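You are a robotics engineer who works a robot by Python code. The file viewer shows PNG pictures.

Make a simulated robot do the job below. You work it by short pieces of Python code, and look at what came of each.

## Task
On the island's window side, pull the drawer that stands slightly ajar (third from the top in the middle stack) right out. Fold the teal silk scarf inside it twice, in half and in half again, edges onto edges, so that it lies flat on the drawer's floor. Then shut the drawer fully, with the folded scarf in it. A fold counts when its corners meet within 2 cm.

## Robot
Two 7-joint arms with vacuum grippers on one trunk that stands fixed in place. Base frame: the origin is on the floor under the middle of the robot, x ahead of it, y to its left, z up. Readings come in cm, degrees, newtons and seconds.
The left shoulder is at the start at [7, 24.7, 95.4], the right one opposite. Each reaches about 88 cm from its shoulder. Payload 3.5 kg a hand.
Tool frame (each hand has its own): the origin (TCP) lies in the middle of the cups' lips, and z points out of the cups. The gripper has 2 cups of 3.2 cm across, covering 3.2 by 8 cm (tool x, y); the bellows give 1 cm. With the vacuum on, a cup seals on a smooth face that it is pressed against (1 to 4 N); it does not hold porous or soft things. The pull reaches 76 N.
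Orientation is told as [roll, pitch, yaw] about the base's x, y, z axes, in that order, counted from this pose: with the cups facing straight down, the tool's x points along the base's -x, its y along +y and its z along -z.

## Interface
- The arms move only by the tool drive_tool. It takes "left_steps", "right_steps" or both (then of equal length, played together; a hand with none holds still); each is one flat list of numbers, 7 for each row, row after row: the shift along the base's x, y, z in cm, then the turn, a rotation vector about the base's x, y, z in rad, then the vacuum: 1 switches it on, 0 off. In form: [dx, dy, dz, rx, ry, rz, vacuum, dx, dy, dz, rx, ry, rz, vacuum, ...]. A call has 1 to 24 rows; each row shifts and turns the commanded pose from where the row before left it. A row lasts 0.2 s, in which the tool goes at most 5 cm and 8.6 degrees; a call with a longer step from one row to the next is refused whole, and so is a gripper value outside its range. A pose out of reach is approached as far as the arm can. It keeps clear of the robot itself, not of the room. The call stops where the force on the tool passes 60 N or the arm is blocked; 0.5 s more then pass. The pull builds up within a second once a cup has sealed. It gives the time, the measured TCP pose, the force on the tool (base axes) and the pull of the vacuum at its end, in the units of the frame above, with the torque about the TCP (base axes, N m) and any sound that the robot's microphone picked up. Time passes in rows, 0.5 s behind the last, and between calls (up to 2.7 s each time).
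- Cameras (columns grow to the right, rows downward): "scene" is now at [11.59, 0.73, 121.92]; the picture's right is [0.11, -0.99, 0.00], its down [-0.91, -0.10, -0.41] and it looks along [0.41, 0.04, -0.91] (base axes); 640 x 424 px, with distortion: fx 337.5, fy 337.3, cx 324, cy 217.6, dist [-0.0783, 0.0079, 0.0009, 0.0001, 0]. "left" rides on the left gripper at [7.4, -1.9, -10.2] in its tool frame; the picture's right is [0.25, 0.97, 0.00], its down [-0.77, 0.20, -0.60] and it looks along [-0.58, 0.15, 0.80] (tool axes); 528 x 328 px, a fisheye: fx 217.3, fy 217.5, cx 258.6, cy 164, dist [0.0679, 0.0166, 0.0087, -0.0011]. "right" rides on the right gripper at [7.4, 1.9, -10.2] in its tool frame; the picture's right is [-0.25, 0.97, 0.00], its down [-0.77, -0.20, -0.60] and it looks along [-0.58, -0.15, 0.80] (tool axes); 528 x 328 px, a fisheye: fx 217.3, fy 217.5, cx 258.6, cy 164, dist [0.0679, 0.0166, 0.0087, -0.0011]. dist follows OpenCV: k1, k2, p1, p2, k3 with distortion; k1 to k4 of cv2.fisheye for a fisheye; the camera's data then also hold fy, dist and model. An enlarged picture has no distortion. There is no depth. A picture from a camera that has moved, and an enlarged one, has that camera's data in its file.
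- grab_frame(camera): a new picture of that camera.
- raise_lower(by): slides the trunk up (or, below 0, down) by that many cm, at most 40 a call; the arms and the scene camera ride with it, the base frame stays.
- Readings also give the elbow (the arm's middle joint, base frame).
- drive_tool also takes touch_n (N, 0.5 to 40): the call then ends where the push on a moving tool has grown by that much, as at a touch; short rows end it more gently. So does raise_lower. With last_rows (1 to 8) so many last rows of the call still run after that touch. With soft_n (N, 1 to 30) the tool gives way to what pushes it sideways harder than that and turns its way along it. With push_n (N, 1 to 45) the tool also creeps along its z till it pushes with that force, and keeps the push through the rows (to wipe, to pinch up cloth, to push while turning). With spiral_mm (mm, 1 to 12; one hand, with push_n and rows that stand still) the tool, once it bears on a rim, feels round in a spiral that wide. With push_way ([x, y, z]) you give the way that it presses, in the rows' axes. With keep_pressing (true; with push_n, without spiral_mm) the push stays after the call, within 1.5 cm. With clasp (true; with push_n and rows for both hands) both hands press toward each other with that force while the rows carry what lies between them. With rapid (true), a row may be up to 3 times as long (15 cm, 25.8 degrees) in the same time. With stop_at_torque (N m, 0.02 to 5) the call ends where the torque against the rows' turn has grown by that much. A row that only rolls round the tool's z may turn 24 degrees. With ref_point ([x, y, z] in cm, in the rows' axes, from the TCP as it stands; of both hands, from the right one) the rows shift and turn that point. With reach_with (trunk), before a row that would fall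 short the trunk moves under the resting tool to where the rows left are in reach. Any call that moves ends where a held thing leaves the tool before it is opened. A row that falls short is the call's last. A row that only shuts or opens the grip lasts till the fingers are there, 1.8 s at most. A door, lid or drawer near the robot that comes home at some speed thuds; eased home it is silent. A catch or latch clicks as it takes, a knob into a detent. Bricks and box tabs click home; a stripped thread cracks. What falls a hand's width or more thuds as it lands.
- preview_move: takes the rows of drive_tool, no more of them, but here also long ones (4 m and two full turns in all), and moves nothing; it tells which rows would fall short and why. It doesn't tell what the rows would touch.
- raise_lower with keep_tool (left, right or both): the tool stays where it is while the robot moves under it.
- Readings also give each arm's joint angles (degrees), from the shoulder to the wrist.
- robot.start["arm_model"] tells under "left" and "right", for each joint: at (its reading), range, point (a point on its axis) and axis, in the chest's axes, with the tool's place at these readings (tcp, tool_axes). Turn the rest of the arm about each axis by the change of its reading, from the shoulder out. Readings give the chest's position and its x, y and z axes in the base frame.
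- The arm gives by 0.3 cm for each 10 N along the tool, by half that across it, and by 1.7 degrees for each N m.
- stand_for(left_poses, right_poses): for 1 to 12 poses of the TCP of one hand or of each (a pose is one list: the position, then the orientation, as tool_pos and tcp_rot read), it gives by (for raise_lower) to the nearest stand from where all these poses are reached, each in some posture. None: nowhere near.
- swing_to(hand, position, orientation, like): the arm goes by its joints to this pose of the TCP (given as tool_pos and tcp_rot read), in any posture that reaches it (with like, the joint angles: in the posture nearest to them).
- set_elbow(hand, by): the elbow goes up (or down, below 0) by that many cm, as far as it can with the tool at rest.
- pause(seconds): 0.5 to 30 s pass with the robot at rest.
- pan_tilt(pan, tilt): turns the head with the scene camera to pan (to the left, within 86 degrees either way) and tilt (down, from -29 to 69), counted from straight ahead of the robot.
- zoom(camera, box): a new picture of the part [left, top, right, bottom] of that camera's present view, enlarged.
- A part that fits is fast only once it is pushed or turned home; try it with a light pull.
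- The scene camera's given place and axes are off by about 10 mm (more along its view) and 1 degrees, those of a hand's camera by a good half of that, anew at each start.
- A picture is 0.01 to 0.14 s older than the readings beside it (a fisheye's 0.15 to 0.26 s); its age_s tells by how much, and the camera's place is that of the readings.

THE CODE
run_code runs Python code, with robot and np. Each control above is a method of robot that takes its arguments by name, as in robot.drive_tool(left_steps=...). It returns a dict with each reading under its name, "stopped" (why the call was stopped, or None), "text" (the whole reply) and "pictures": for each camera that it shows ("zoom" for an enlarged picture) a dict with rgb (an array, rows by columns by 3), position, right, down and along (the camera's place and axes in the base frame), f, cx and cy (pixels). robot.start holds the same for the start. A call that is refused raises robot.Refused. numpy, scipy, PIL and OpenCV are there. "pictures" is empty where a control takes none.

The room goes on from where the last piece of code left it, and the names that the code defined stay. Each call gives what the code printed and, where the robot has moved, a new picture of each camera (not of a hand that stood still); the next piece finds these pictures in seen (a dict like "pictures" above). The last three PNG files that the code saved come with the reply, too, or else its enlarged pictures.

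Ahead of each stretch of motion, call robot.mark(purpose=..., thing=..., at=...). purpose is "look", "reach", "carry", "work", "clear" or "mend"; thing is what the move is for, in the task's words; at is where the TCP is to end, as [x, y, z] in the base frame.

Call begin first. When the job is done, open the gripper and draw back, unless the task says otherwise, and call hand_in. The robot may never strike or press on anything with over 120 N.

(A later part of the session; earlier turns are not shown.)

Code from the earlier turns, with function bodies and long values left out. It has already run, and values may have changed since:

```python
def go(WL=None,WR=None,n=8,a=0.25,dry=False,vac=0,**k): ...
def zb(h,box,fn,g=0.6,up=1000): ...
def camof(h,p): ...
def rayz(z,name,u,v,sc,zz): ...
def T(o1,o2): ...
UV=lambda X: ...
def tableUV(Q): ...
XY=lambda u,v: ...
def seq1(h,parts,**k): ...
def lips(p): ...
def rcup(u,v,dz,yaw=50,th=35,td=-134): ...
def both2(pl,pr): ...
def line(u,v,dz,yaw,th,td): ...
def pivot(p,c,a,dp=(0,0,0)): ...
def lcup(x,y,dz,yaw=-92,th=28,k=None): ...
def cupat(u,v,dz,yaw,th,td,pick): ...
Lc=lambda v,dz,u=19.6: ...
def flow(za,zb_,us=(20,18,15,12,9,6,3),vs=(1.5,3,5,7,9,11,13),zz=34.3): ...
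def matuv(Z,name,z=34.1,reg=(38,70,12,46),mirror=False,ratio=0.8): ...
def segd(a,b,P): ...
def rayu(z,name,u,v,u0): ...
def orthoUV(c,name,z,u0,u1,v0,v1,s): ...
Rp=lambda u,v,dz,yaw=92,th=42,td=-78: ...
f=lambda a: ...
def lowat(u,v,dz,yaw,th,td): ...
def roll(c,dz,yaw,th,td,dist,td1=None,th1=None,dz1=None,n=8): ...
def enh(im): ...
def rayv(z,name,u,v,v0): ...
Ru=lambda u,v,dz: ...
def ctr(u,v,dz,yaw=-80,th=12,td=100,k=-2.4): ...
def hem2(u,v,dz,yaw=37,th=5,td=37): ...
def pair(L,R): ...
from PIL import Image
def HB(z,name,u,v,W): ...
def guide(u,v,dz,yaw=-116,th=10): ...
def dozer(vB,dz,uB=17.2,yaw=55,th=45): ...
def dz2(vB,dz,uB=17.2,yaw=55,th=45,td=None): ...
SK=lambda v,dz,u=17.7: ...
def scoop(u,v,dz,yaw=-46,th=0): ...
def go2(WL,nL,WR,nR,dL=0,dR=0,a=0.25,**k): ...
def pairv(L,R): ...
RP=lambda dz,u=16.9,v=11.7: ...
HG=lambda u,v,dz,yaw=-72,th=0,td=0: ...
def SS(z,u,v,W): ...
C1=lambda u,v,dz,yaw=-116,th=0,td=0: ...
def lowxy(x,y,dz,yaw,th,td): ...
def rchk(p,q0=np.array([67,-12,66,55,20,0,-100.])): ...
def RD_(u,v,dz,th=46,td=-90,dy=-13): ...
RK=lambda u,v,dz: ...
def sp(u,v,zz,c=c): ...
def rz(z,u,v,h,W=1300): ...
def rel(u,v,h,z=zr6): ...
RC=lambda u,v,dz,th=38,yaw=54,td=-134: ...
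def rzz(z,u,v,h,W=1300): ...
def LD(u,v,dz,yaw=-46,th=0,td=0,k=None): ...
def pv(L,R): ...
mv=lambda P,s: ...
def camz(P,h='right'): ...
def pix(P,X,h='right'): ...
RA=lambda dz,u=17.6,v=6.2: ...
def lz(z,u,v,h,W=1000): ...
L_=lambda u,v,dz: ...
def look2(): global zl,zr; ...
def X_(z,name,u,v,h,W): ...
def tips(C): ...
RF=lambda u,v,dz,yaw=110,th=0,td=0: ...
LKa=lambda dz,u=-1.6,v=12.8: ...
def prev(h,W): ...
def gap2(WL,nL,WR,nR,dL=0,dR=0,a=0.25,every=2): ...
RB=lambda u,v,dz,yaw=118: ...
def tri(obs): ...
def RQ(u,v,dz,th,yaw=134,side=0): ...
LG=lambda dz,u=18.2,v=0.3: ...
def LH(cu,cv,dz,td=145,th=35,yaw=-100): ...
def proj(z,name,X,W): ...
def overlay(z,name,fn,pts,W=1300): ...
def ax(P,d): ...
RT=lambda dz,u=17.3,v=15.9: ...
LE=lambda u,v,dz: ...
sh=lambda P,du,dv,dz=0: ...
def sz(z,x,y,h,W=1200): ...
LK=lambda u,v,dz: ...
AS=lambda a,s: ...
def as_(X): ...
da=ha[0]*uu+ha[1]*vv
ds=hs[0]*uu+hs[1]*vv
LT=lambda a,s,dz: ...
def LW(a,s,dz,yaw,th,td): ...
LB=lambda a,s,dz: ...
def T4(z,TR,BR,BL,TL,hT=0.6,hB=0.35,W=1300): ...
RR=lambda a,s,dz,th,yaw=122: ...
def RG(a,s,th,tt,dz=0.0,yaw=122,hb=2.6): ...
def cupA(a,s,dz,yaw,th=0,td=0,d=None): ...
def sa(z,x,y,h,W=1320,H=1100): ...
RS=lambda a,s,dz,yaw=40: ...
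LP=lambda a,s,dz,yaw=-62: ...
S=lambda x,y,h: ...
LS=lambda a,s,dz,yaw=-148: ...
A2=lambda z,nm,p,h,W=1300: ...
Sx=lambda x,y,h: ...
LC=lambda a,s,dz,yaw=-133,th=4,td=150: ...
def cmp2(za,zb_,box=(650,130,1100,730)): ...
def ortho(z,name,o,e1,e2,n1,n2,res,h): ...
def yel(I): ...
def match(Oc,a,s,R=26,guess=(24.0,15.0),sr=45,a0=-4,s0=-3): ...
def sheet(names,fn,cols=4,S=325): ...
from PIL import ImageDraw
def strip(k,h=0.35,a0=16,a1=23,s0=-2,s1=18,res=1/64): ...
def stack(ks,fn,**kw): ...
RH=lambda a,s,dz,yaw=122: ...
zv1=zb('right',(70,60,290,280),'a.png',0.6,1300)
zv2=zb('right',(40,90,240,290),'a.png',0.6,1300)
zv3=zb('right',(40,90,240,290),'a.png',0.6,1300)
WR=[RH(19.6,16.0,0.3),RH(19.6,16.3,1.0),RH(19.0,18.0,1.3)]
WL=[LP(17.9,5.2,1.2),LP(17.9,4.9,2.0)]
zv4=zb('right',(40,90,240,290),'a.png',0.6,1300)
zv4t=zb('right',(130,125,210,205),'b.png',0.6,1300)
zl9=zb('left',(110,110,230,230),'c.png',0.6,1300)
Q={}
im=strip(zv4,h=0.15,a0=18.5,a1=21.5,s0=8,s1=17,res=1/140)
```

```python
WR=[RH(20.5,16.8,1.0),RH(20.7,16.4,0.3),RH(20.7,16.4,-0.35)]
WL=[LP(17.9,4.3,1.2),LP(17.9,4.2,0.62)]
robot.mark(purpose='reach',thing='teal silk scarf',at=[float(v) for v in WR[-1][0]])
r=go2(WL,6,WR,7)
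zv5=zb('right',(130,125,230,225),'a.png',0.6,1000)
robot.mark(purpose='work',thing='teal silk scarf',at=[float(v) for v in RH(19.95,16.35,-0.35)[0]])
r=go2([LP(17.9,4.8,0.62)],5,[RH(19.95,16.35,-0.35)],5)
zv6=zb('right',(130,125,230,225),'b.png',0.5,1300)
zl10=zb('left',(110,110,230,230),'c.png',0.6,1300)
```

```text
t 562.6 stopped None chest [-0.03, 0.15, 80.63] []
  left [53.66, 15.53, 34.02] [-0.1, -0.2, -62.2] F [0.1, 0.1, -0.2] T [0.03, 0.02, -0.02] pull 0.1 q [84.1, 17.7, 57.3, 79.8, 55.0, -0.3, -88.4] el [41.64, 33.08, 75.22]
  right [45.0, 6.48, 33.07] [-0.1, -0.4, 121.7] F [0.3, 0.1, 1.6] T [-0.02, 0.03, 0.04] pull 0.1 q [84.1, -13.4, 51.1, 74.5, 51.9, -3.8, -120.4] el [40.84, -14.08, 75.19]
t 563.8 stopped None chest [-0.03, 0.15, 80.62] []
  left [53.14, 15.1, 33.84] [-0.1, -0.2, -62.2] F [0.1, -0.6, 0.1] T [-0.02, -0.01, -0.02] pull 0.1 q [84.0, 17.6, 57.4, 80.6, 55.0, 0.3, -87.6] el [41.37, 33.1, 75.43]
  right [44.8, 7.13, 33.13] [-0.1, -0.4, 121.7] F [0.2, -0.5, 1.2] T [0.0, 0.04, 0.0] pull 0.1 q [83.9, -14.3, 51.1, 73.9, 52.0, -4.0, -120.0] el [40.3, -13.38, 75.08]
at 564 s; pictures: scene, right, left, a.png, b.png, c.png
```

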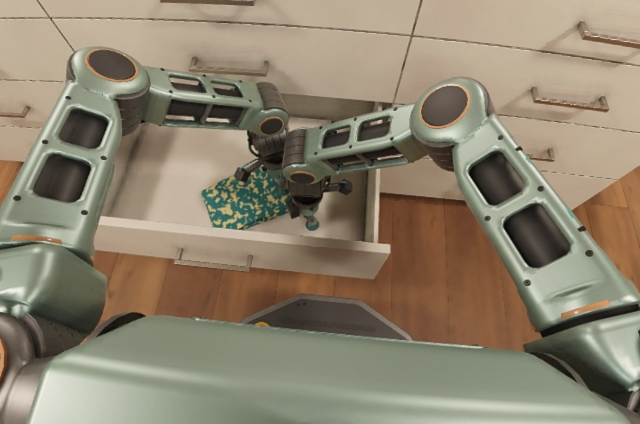

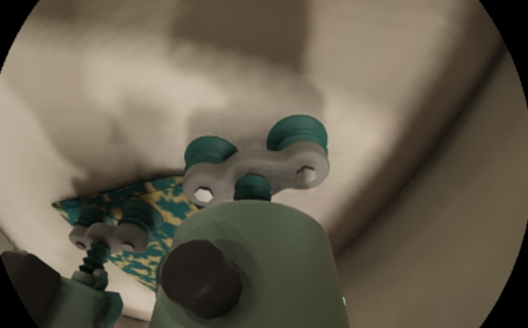

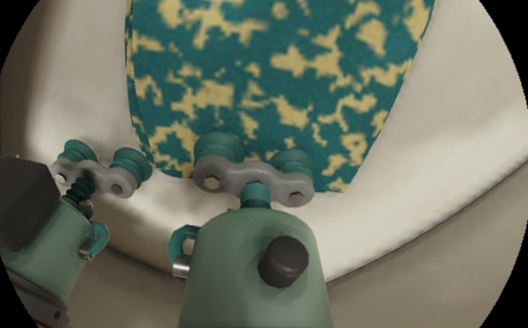

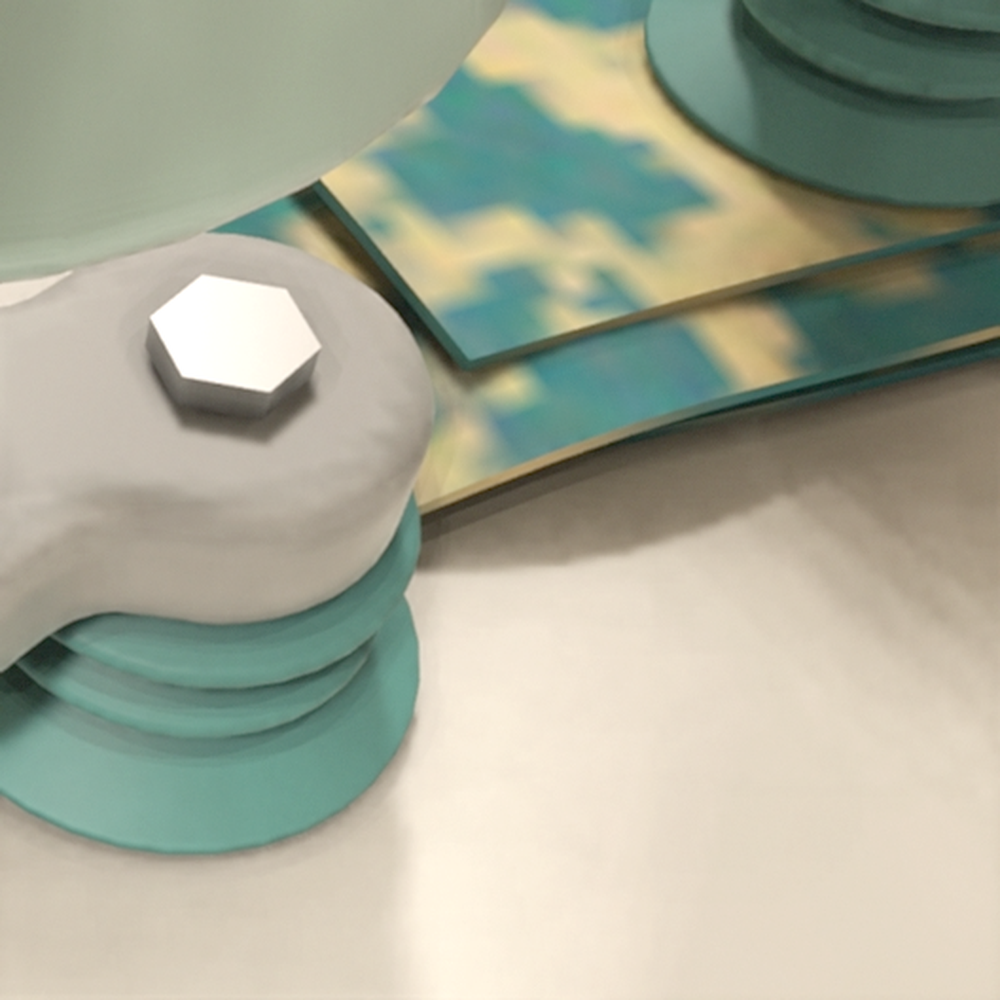

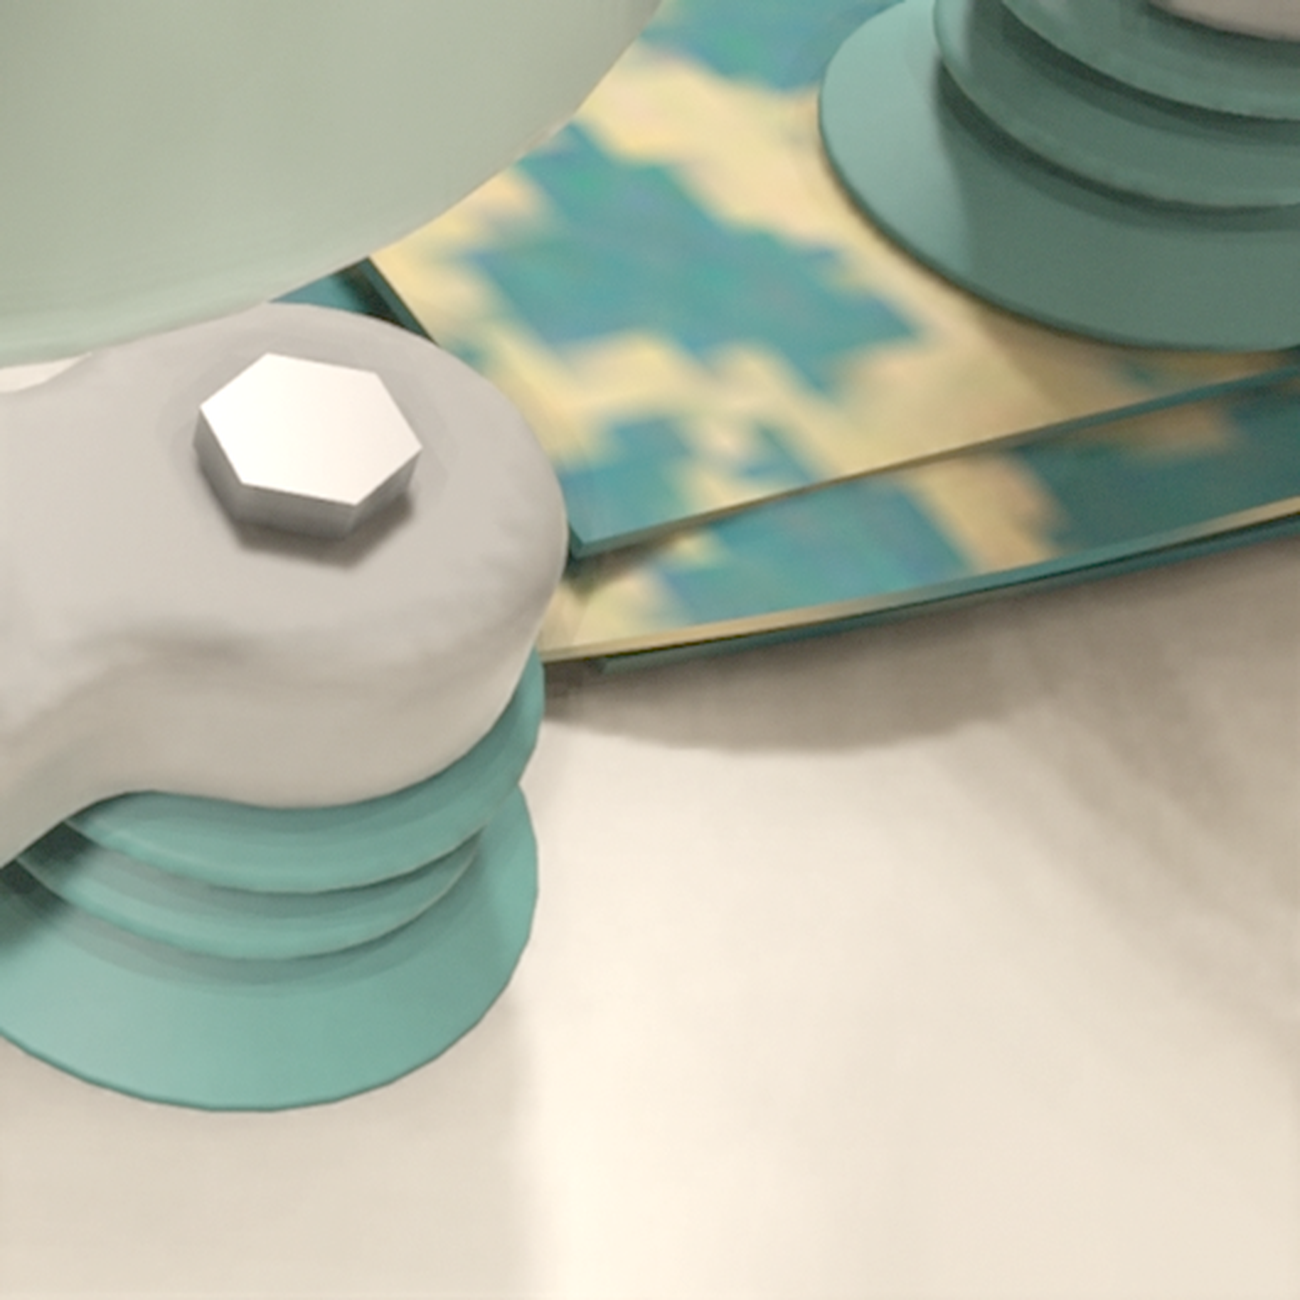

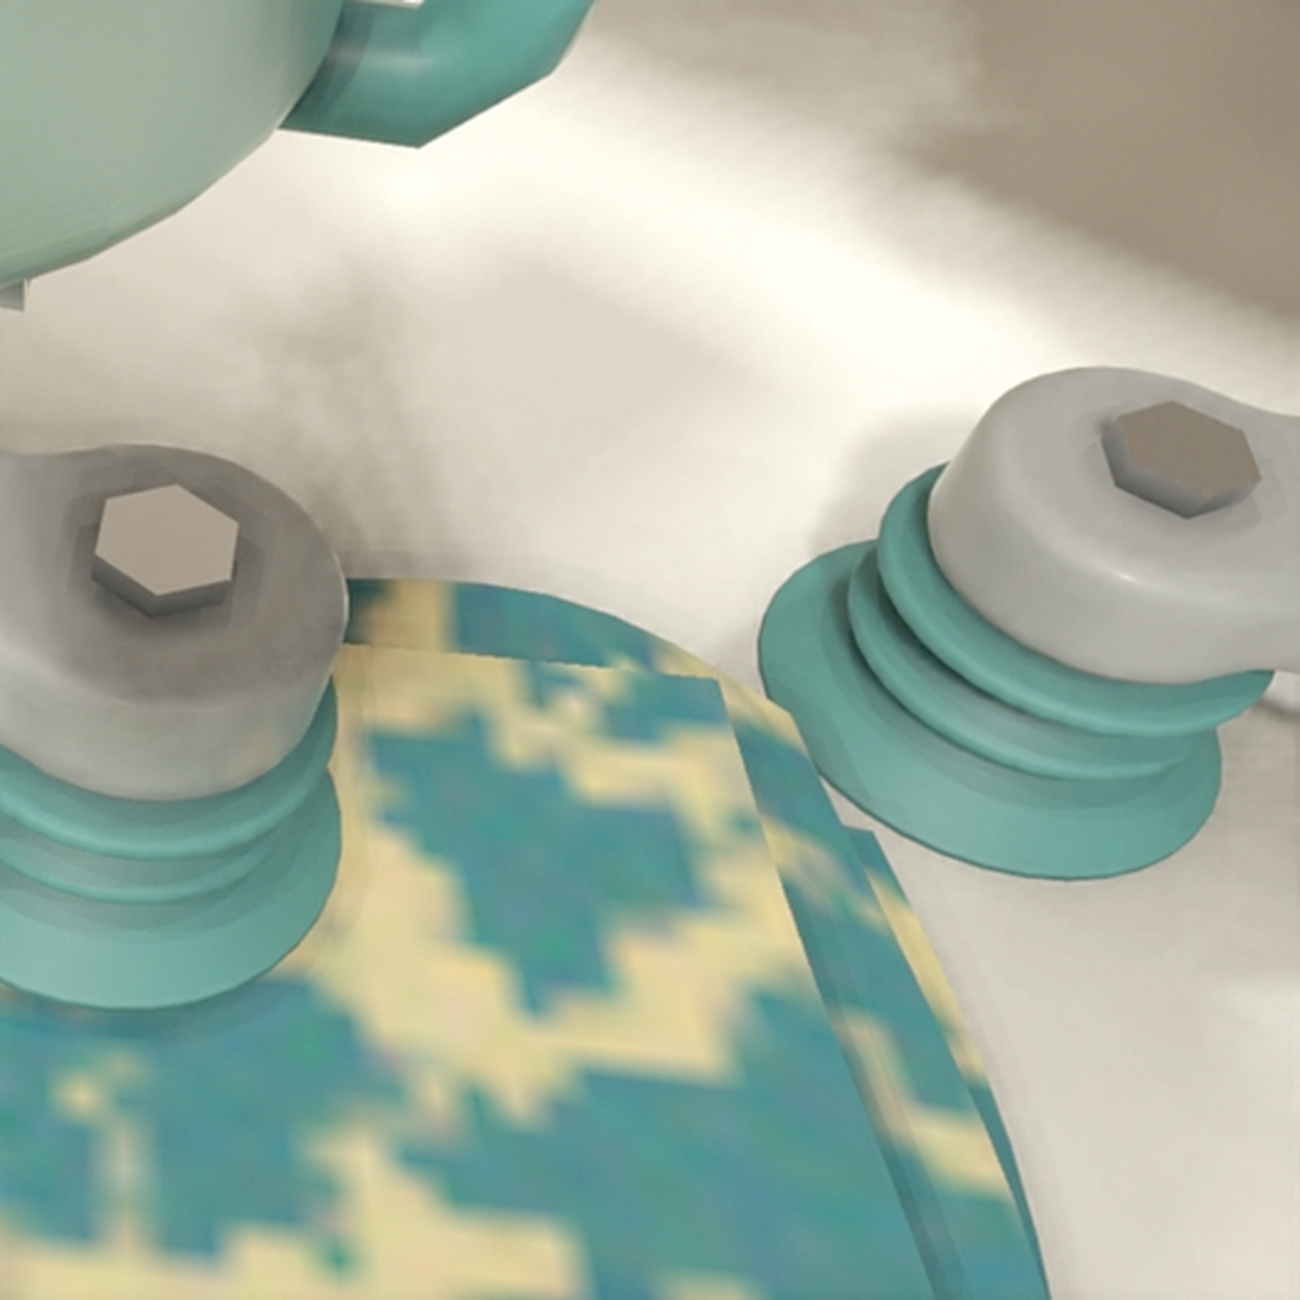

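```python
X,e=tri([(zv6,'right',580,550,1300),(zl10,'left',720,681,1300)]); print('TR',as_(X),e)
print('TR r',A2(zv6,'right',(580,550),0.65),'TR l',A2(zl10,'left',(720,681),0.65))
print('TL',A2(zv6,'right',(604,664),0.1),'BL',A2(zl10,'left',(872,832),0.1),'BR',A2(zl10,'left',(793,713),0.15))
zv7=zb('right',(40,90,240,290),'a.png',0.6,1300)
stack([zv4,zv7],'b.png',a0=16.5,a1=22,h=0.3)
z=zb('right',(160,160,200,200),'c.png',0.45,1000)
```

```text
TR [19.42 14.14  0.65] [0.13, 0.13]
TR r [19.36, 14.26] TR l [19.5, 14.05]
TL [19.68, 14.12] BL [18.75, 15.2] BR [19.72, 14.78]
at 564 s; pictures: a.png, b.png, c.png
```

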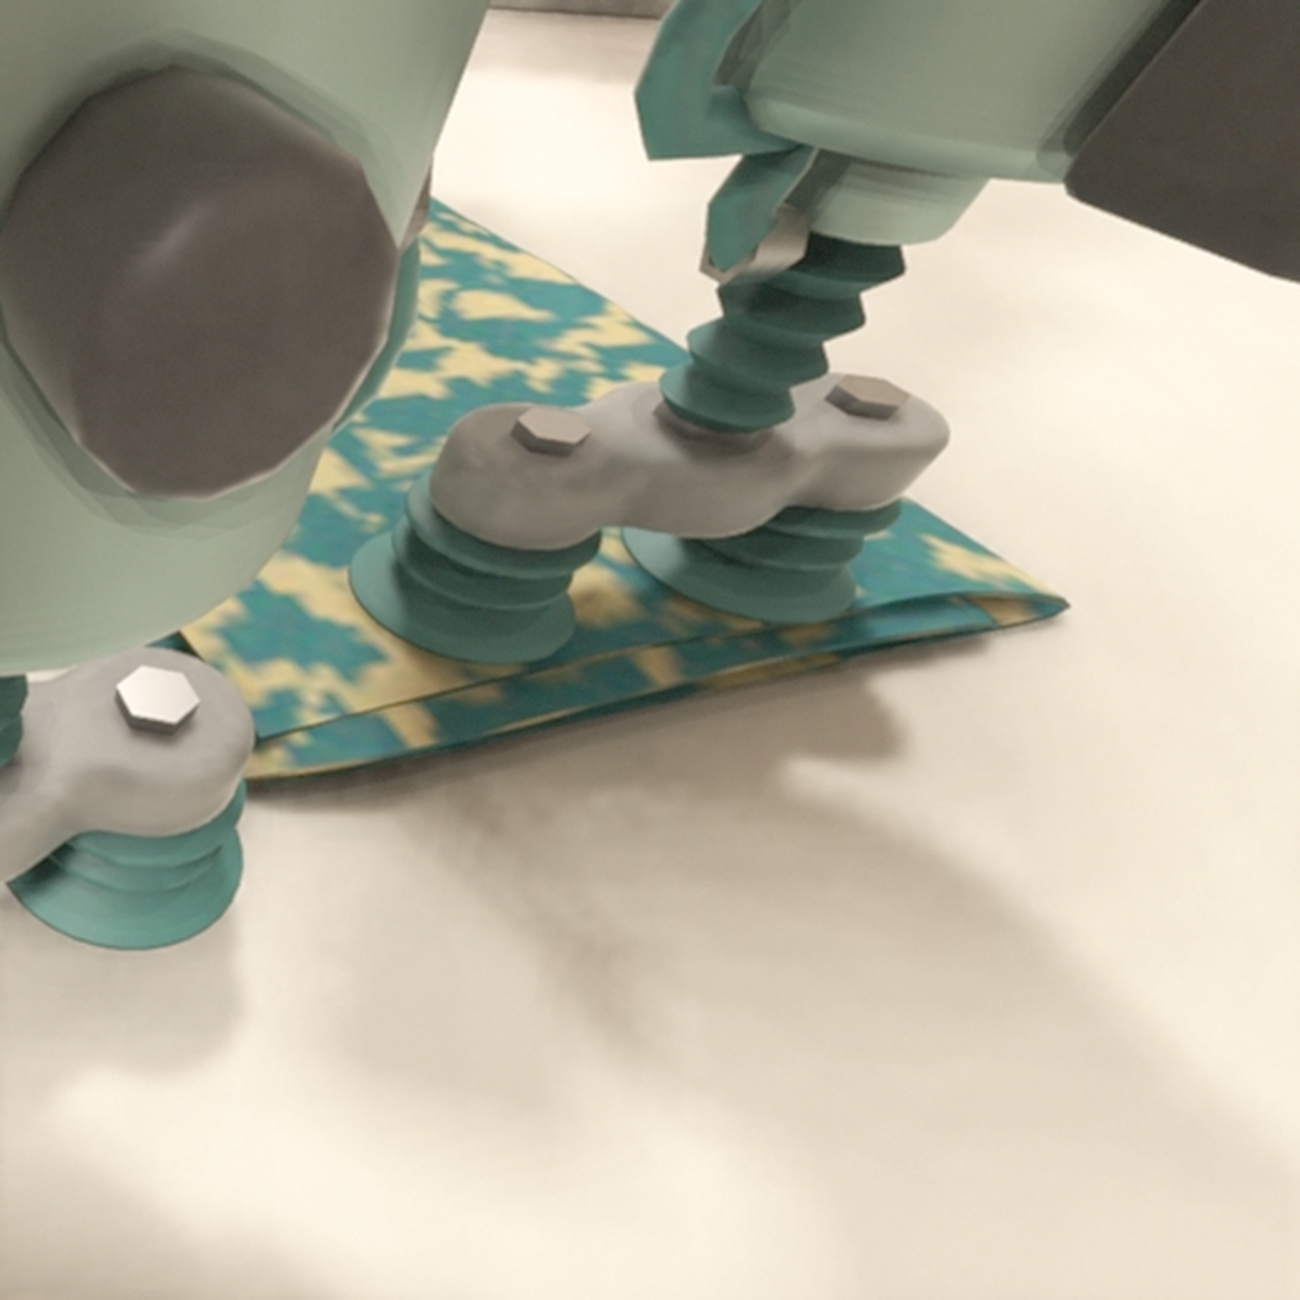

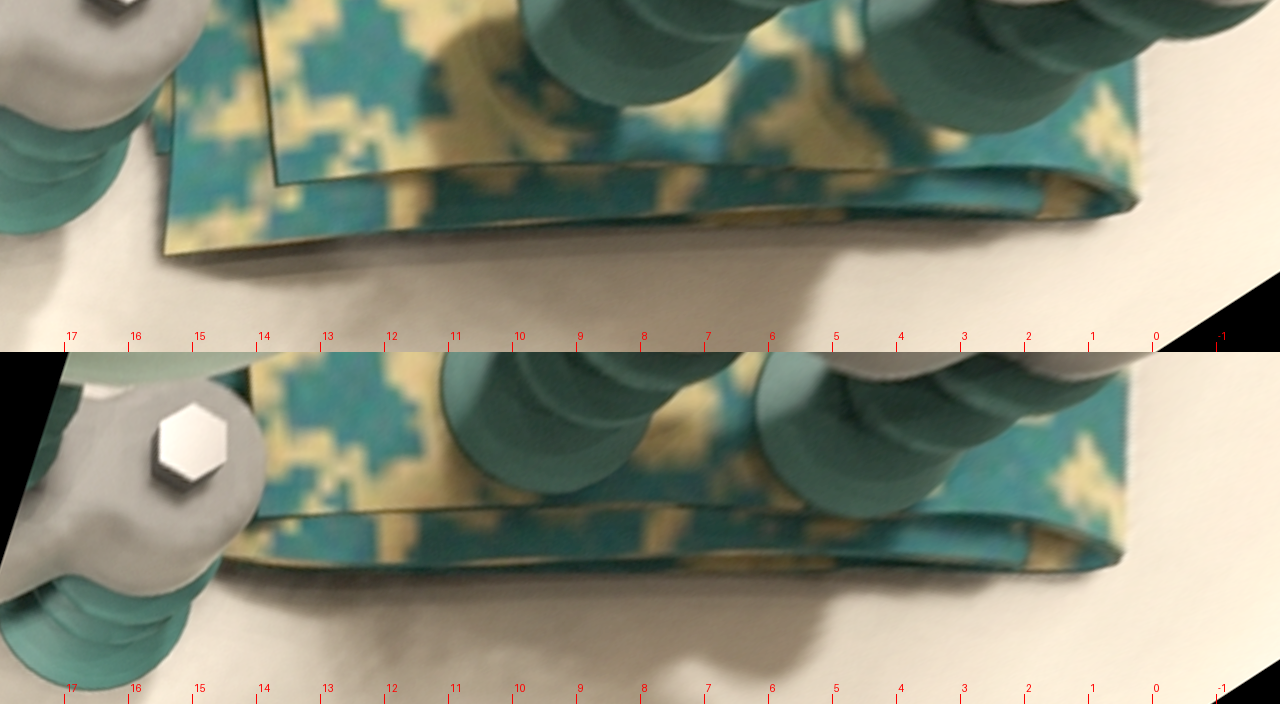

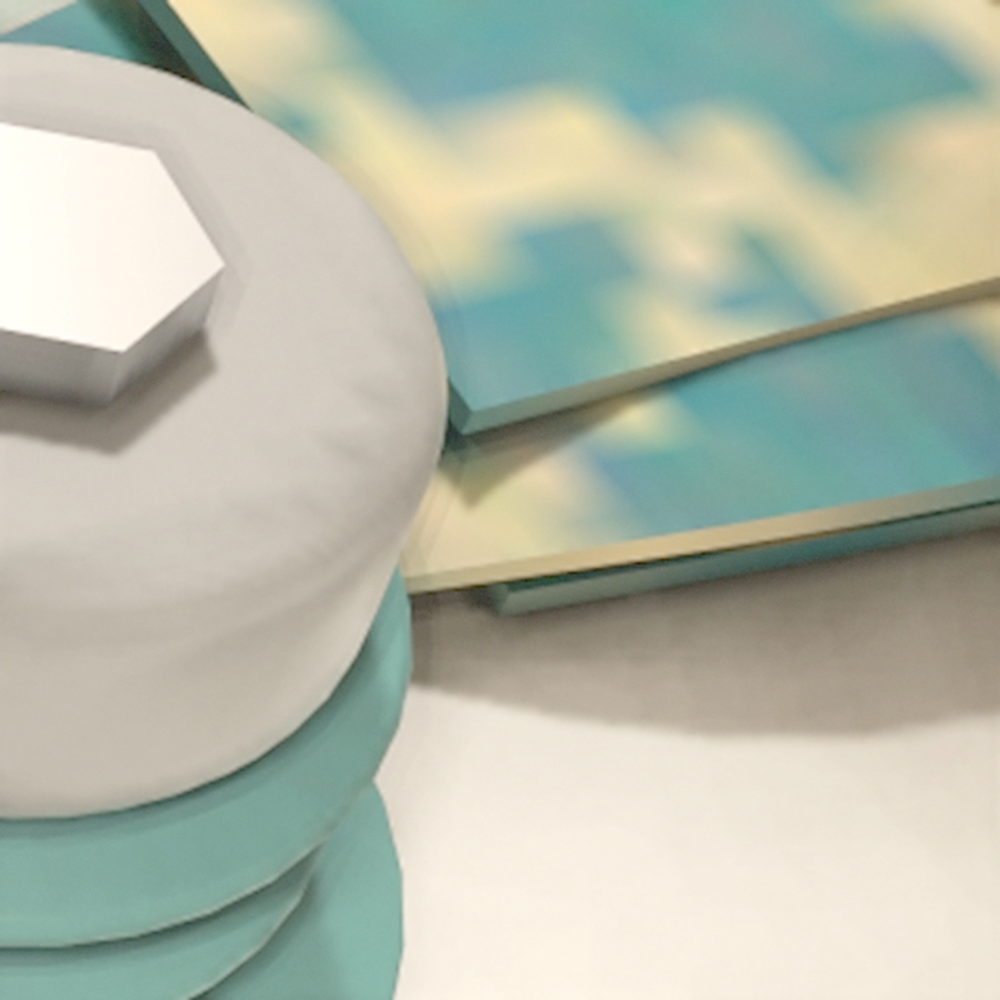

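```python
WR=[RH(19.95,16.8,0.0),RH(20.0,17.6,0.7),RH(20.3,18.0,1.3)]
WL=[LP(17.9,4.85,1.2),LP(17.9,4.7,2.0)]
robot.mark(purpose='clear',thing='teal silk scarf',at=[float(v) for v in WR[-1][0]])
r=go2(WL,5,WR,7,dL=3)
zv8=zb('right',(125,130,205,210),'b.png',0.5,1300)
zl11=zb('left',(110,110,230,230),'c.png',0.6,1300)
zv9=zb('right',(40,90,240,290),'a.png',0.6,1300)
```

```text
t 565.7 stopped None chest [0.01, 0.01, 80.53] []
  left [53.18, 15.24, 35.33] [-0.1, -0.2, -62.2] F [-0.6, 0.3, -0.1] T [0.0, 0.02, -0.03] pull 0.1 q [85.8, 18.3, 57.7, 82.6, 56.0, -0.2, -86.7] el [41.3, 33.57, 76.37]
  right [43.49, 5.97, 34.69] [-0.1, -0.4, 121.7] F [0.9, 0.5, 0.7] T [0.0, 0.01, -0.01] pull 0.0 q [86.0, -11.5, 53.5, 80.8, 53.8, -1.4, -117.6] el [41.12, -15.36, 76.3]
at 566 s; pictures: scene, right, left, b.png, c.png, a.png
```

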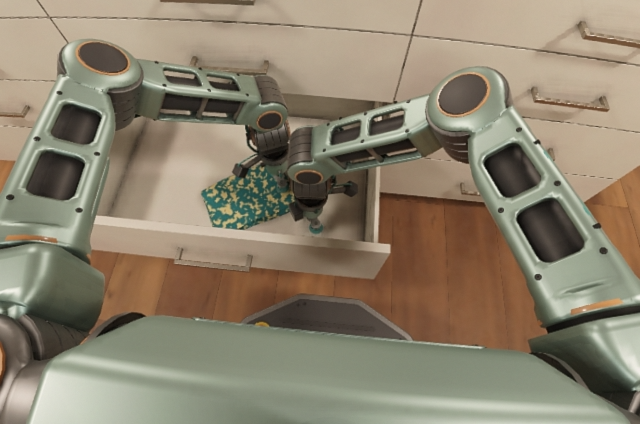

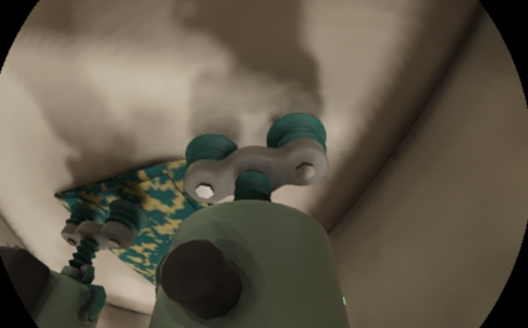

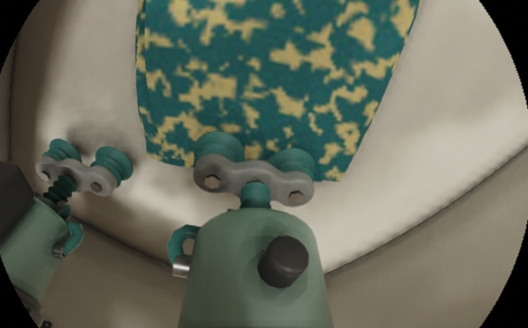

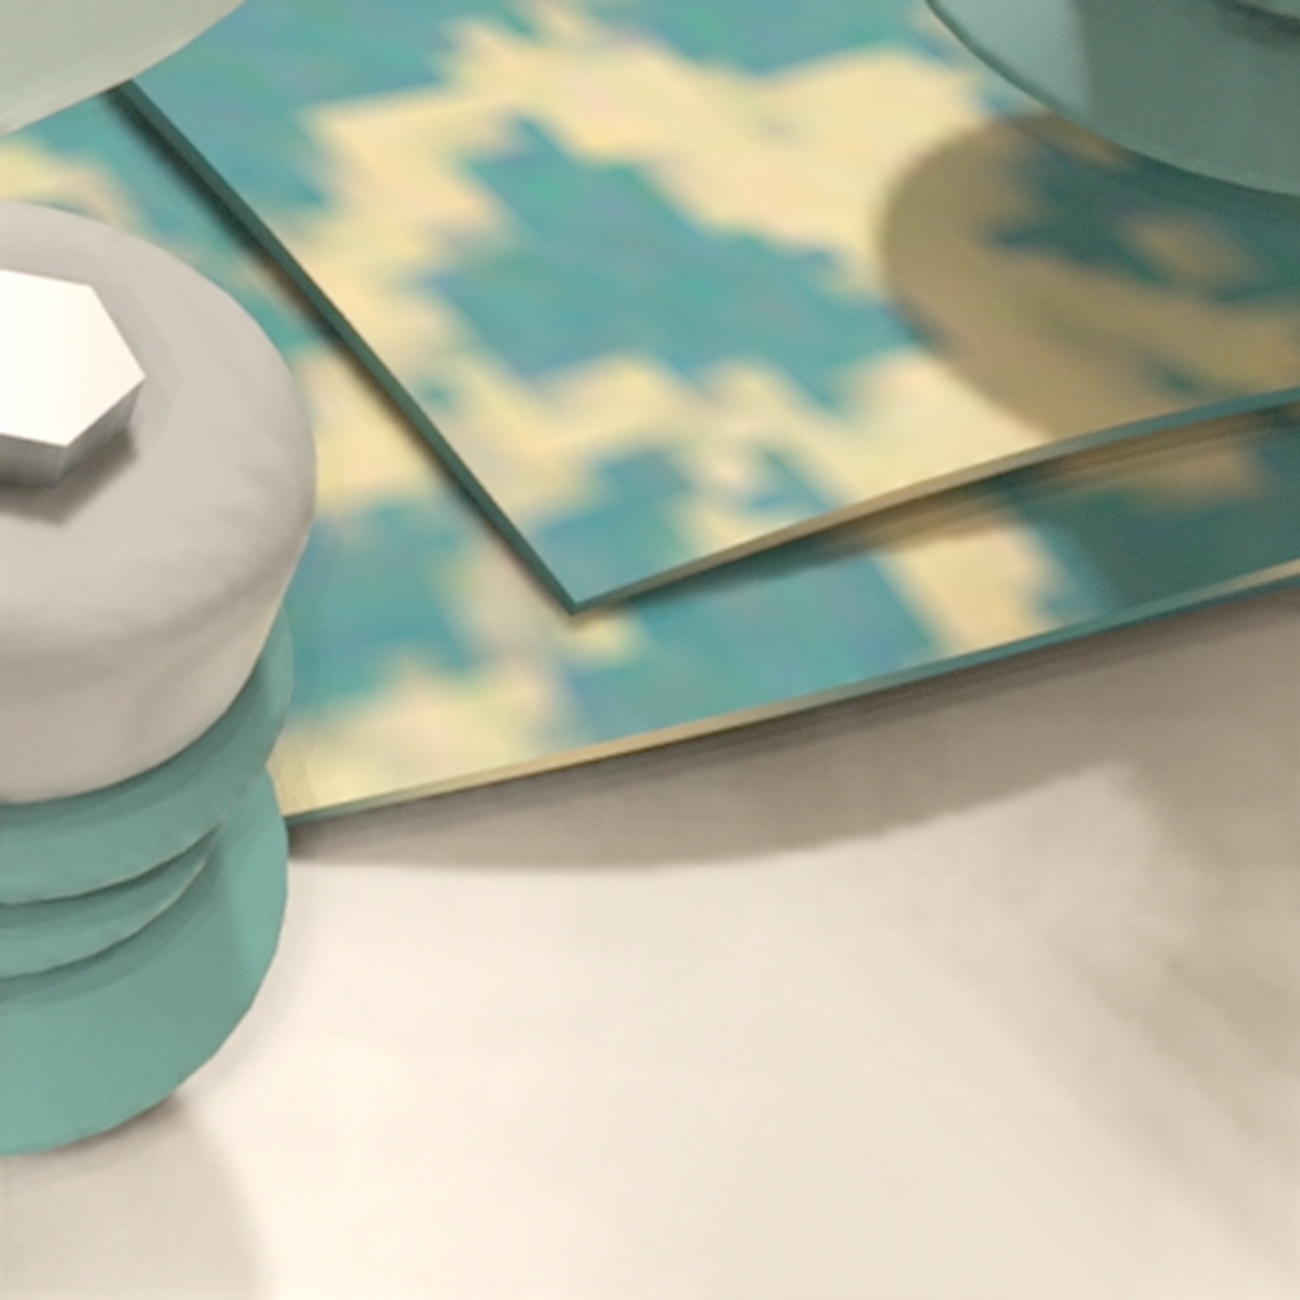

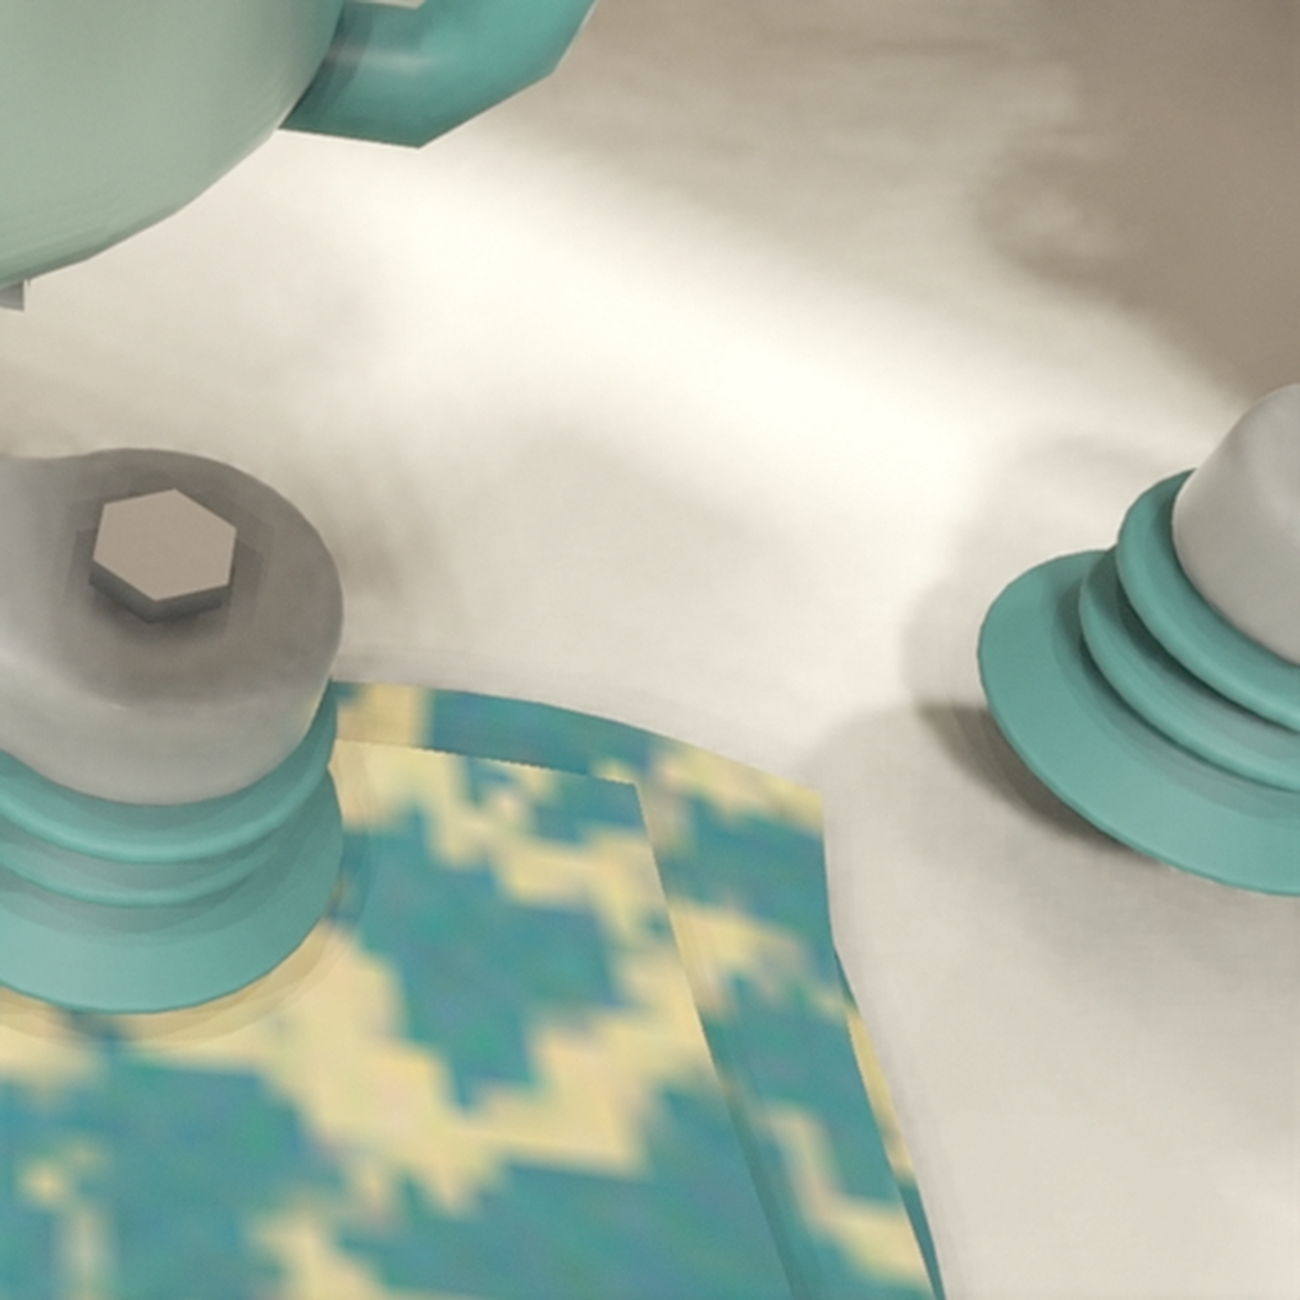

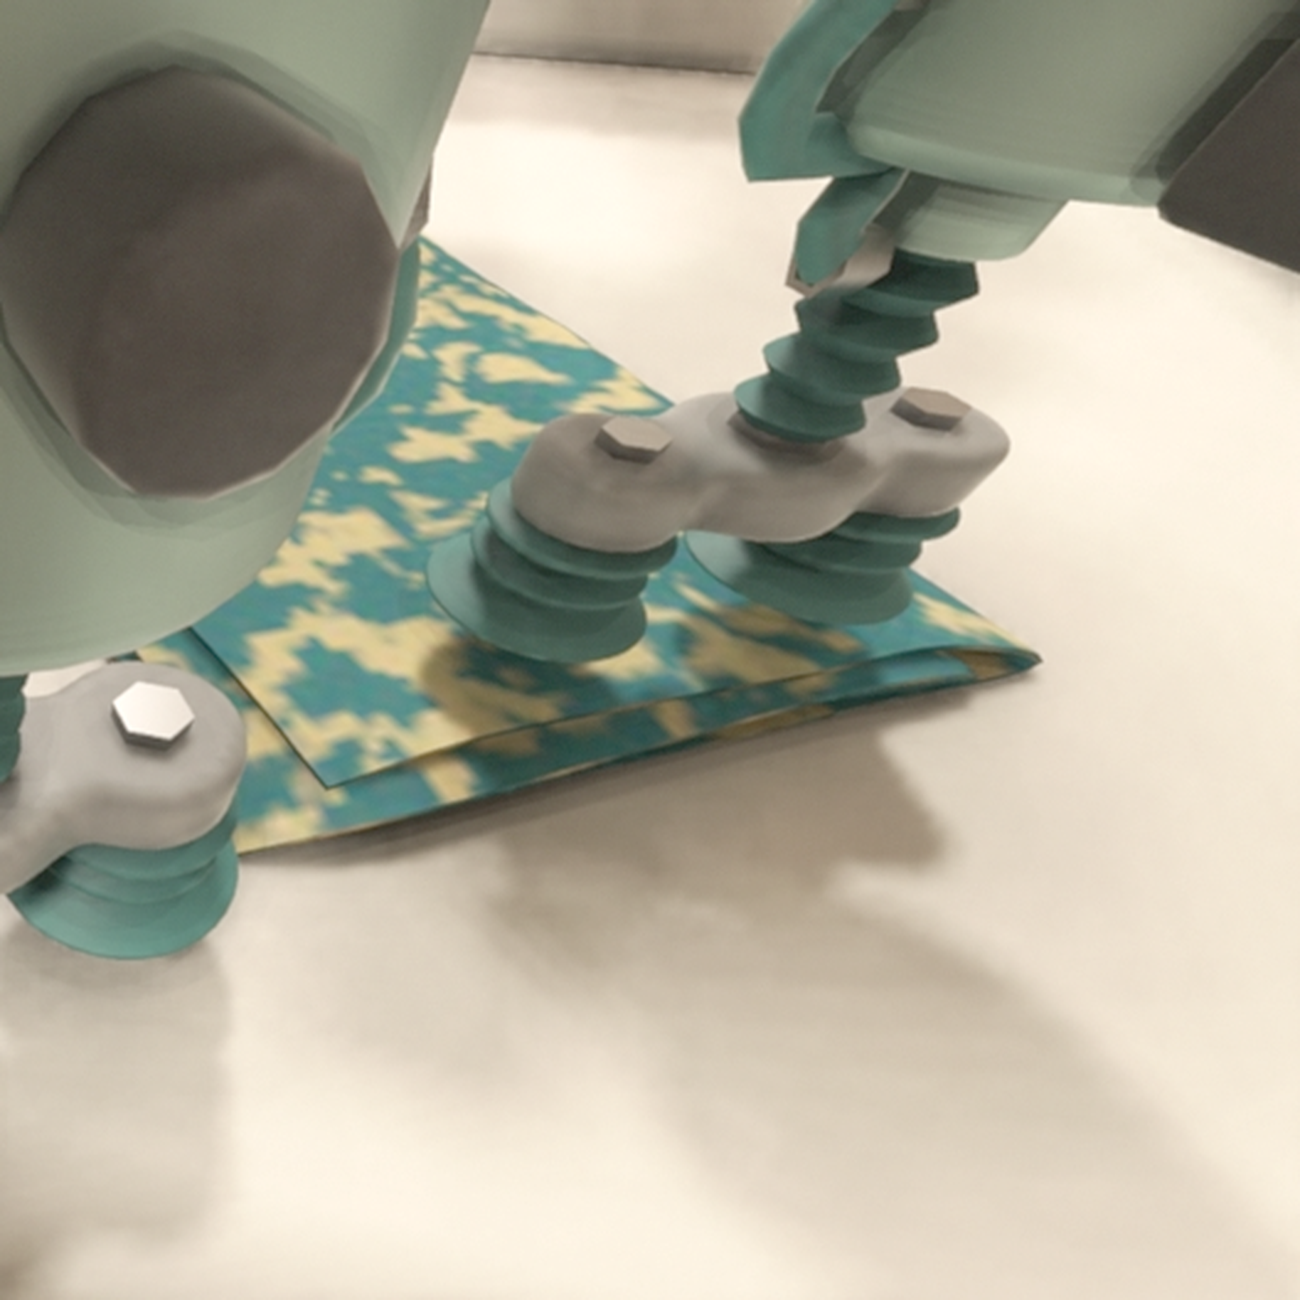

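```python
X,e=tri([(zv8,'right',575,606,1300),(zl11,'left',637,785,1300)]); print('TR',as_(X),e)
Q={'TR':X_(zl11,'left',637,785,0.6,1300),'BR':X_(zl11,'left',821,793,0.12,1300),'BL':X_(zl11,'left',835,945,0.1,1300)}
for k in Q: print(k,as_(Q[k]))
for a,b in (('TR','BR'),('TR','BL'),('BR','BL')): print(a,b,round(np.linalg.norm(Q[a]-Q[b]),2))
print('TR r',A2(zv8,'right',(575,606),0.6))
stack([zv4,zv7,zv9],'b.png',a0=17,a1=21.5,h=0.15)
ims=[]
for z_ in (zl9,zl10,zl11):
    I=ortho(z_,'left',XY(*AS(16.5,17)),-ds,da,420,350,1/70,0.12); ims.append(I)
Image.fromarray(np.hstack(ims)).save('c.png')
```

```text
TR [19.42 14.04  0.62] [0.13, 0.13]
TR [19.53 13.96  0.6 ]
BR [20.08 15.61  0.12]
BL [18.63 15.52  0.1 ]
TR BR 1.81
TR BL 1.87
BR BL 1.45
TR r [19.34, 14.15]
at 566 s; pictures: b.png, c.png
```

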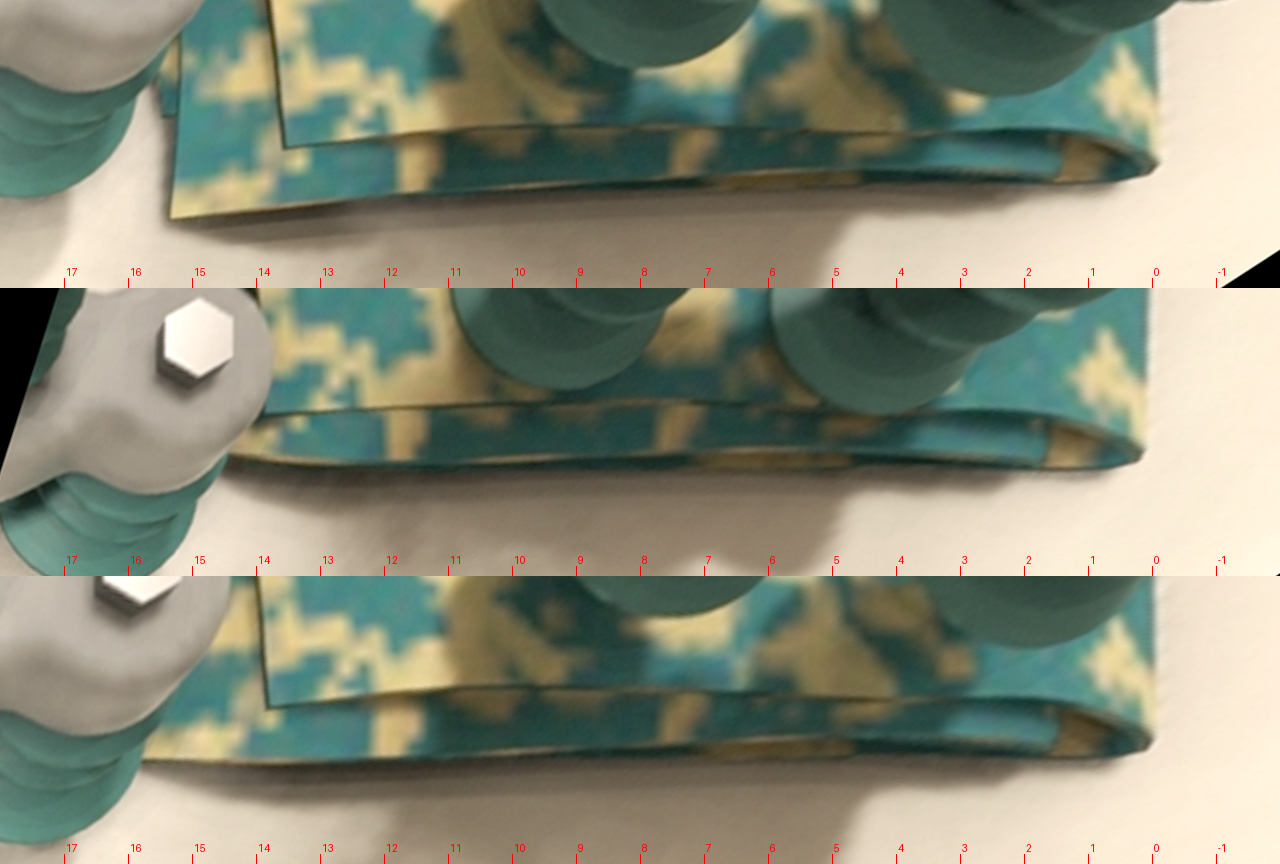

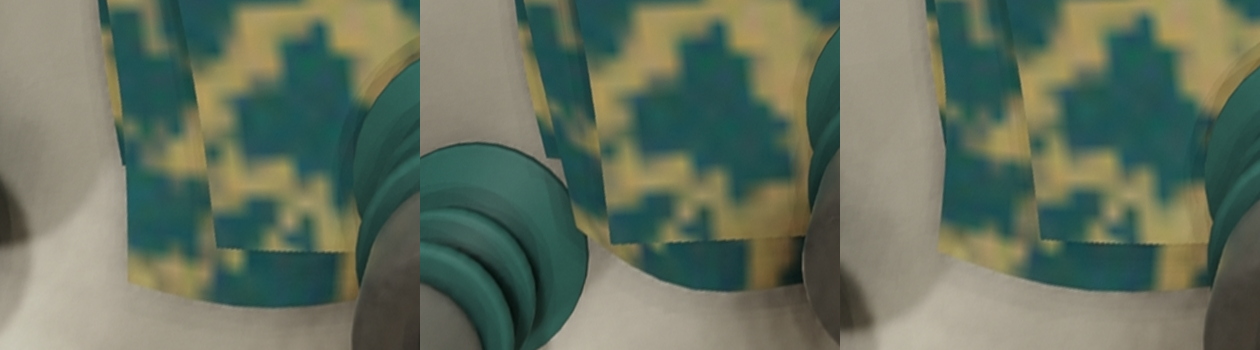

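```python
def zavg(h,box,n=6):
    Z=[robot.zoom(camera=h,box=list(box))['pictures']['zoom'] for i in range(n)]; z=dict(Z[0]); z['rgb']=np.mean([q['rgb'] for q in Z],0).astype(np.float32); return z
za8=zavg('right',(125,130,205,210))
I=ortho(za8,'right',XY(*AS(19.0,16.0)),-ds,da,1300,460,1/260,0.1)
I=np.clip(I/np.percentile(I,98),0,1)**0.55; im=Image.fromarray((I*255).astype(np.uint8)); d=ImageDraw.Draw(im)
for s in np.arange(11,16,0.5): x=(16-s)*260; d.line([x,440,x,460],fill=(255,0,0)); d.text((x+2,430),str(s),fill=(255,0,0))
I2=ortho(zv6,'right',XY(*AS(19.0,16.0)),-ds,da,1300,460,1/260,0.1).astype(float); I2=np.clip(I2/np.percentile(I2,98),0,1)**0.55
W=Image.new('RGB',(1300,920)); W.paste(im,(0,0)); W.paste(Image.fromarray((I2*255).astype(np.uint8)),(0,460)); W.save('a.png')
zl12=zb('left',(100,0,440,200),'b.png',0.6,1300)
```

```text
at 566 s; pictures: a.png, b.png
```

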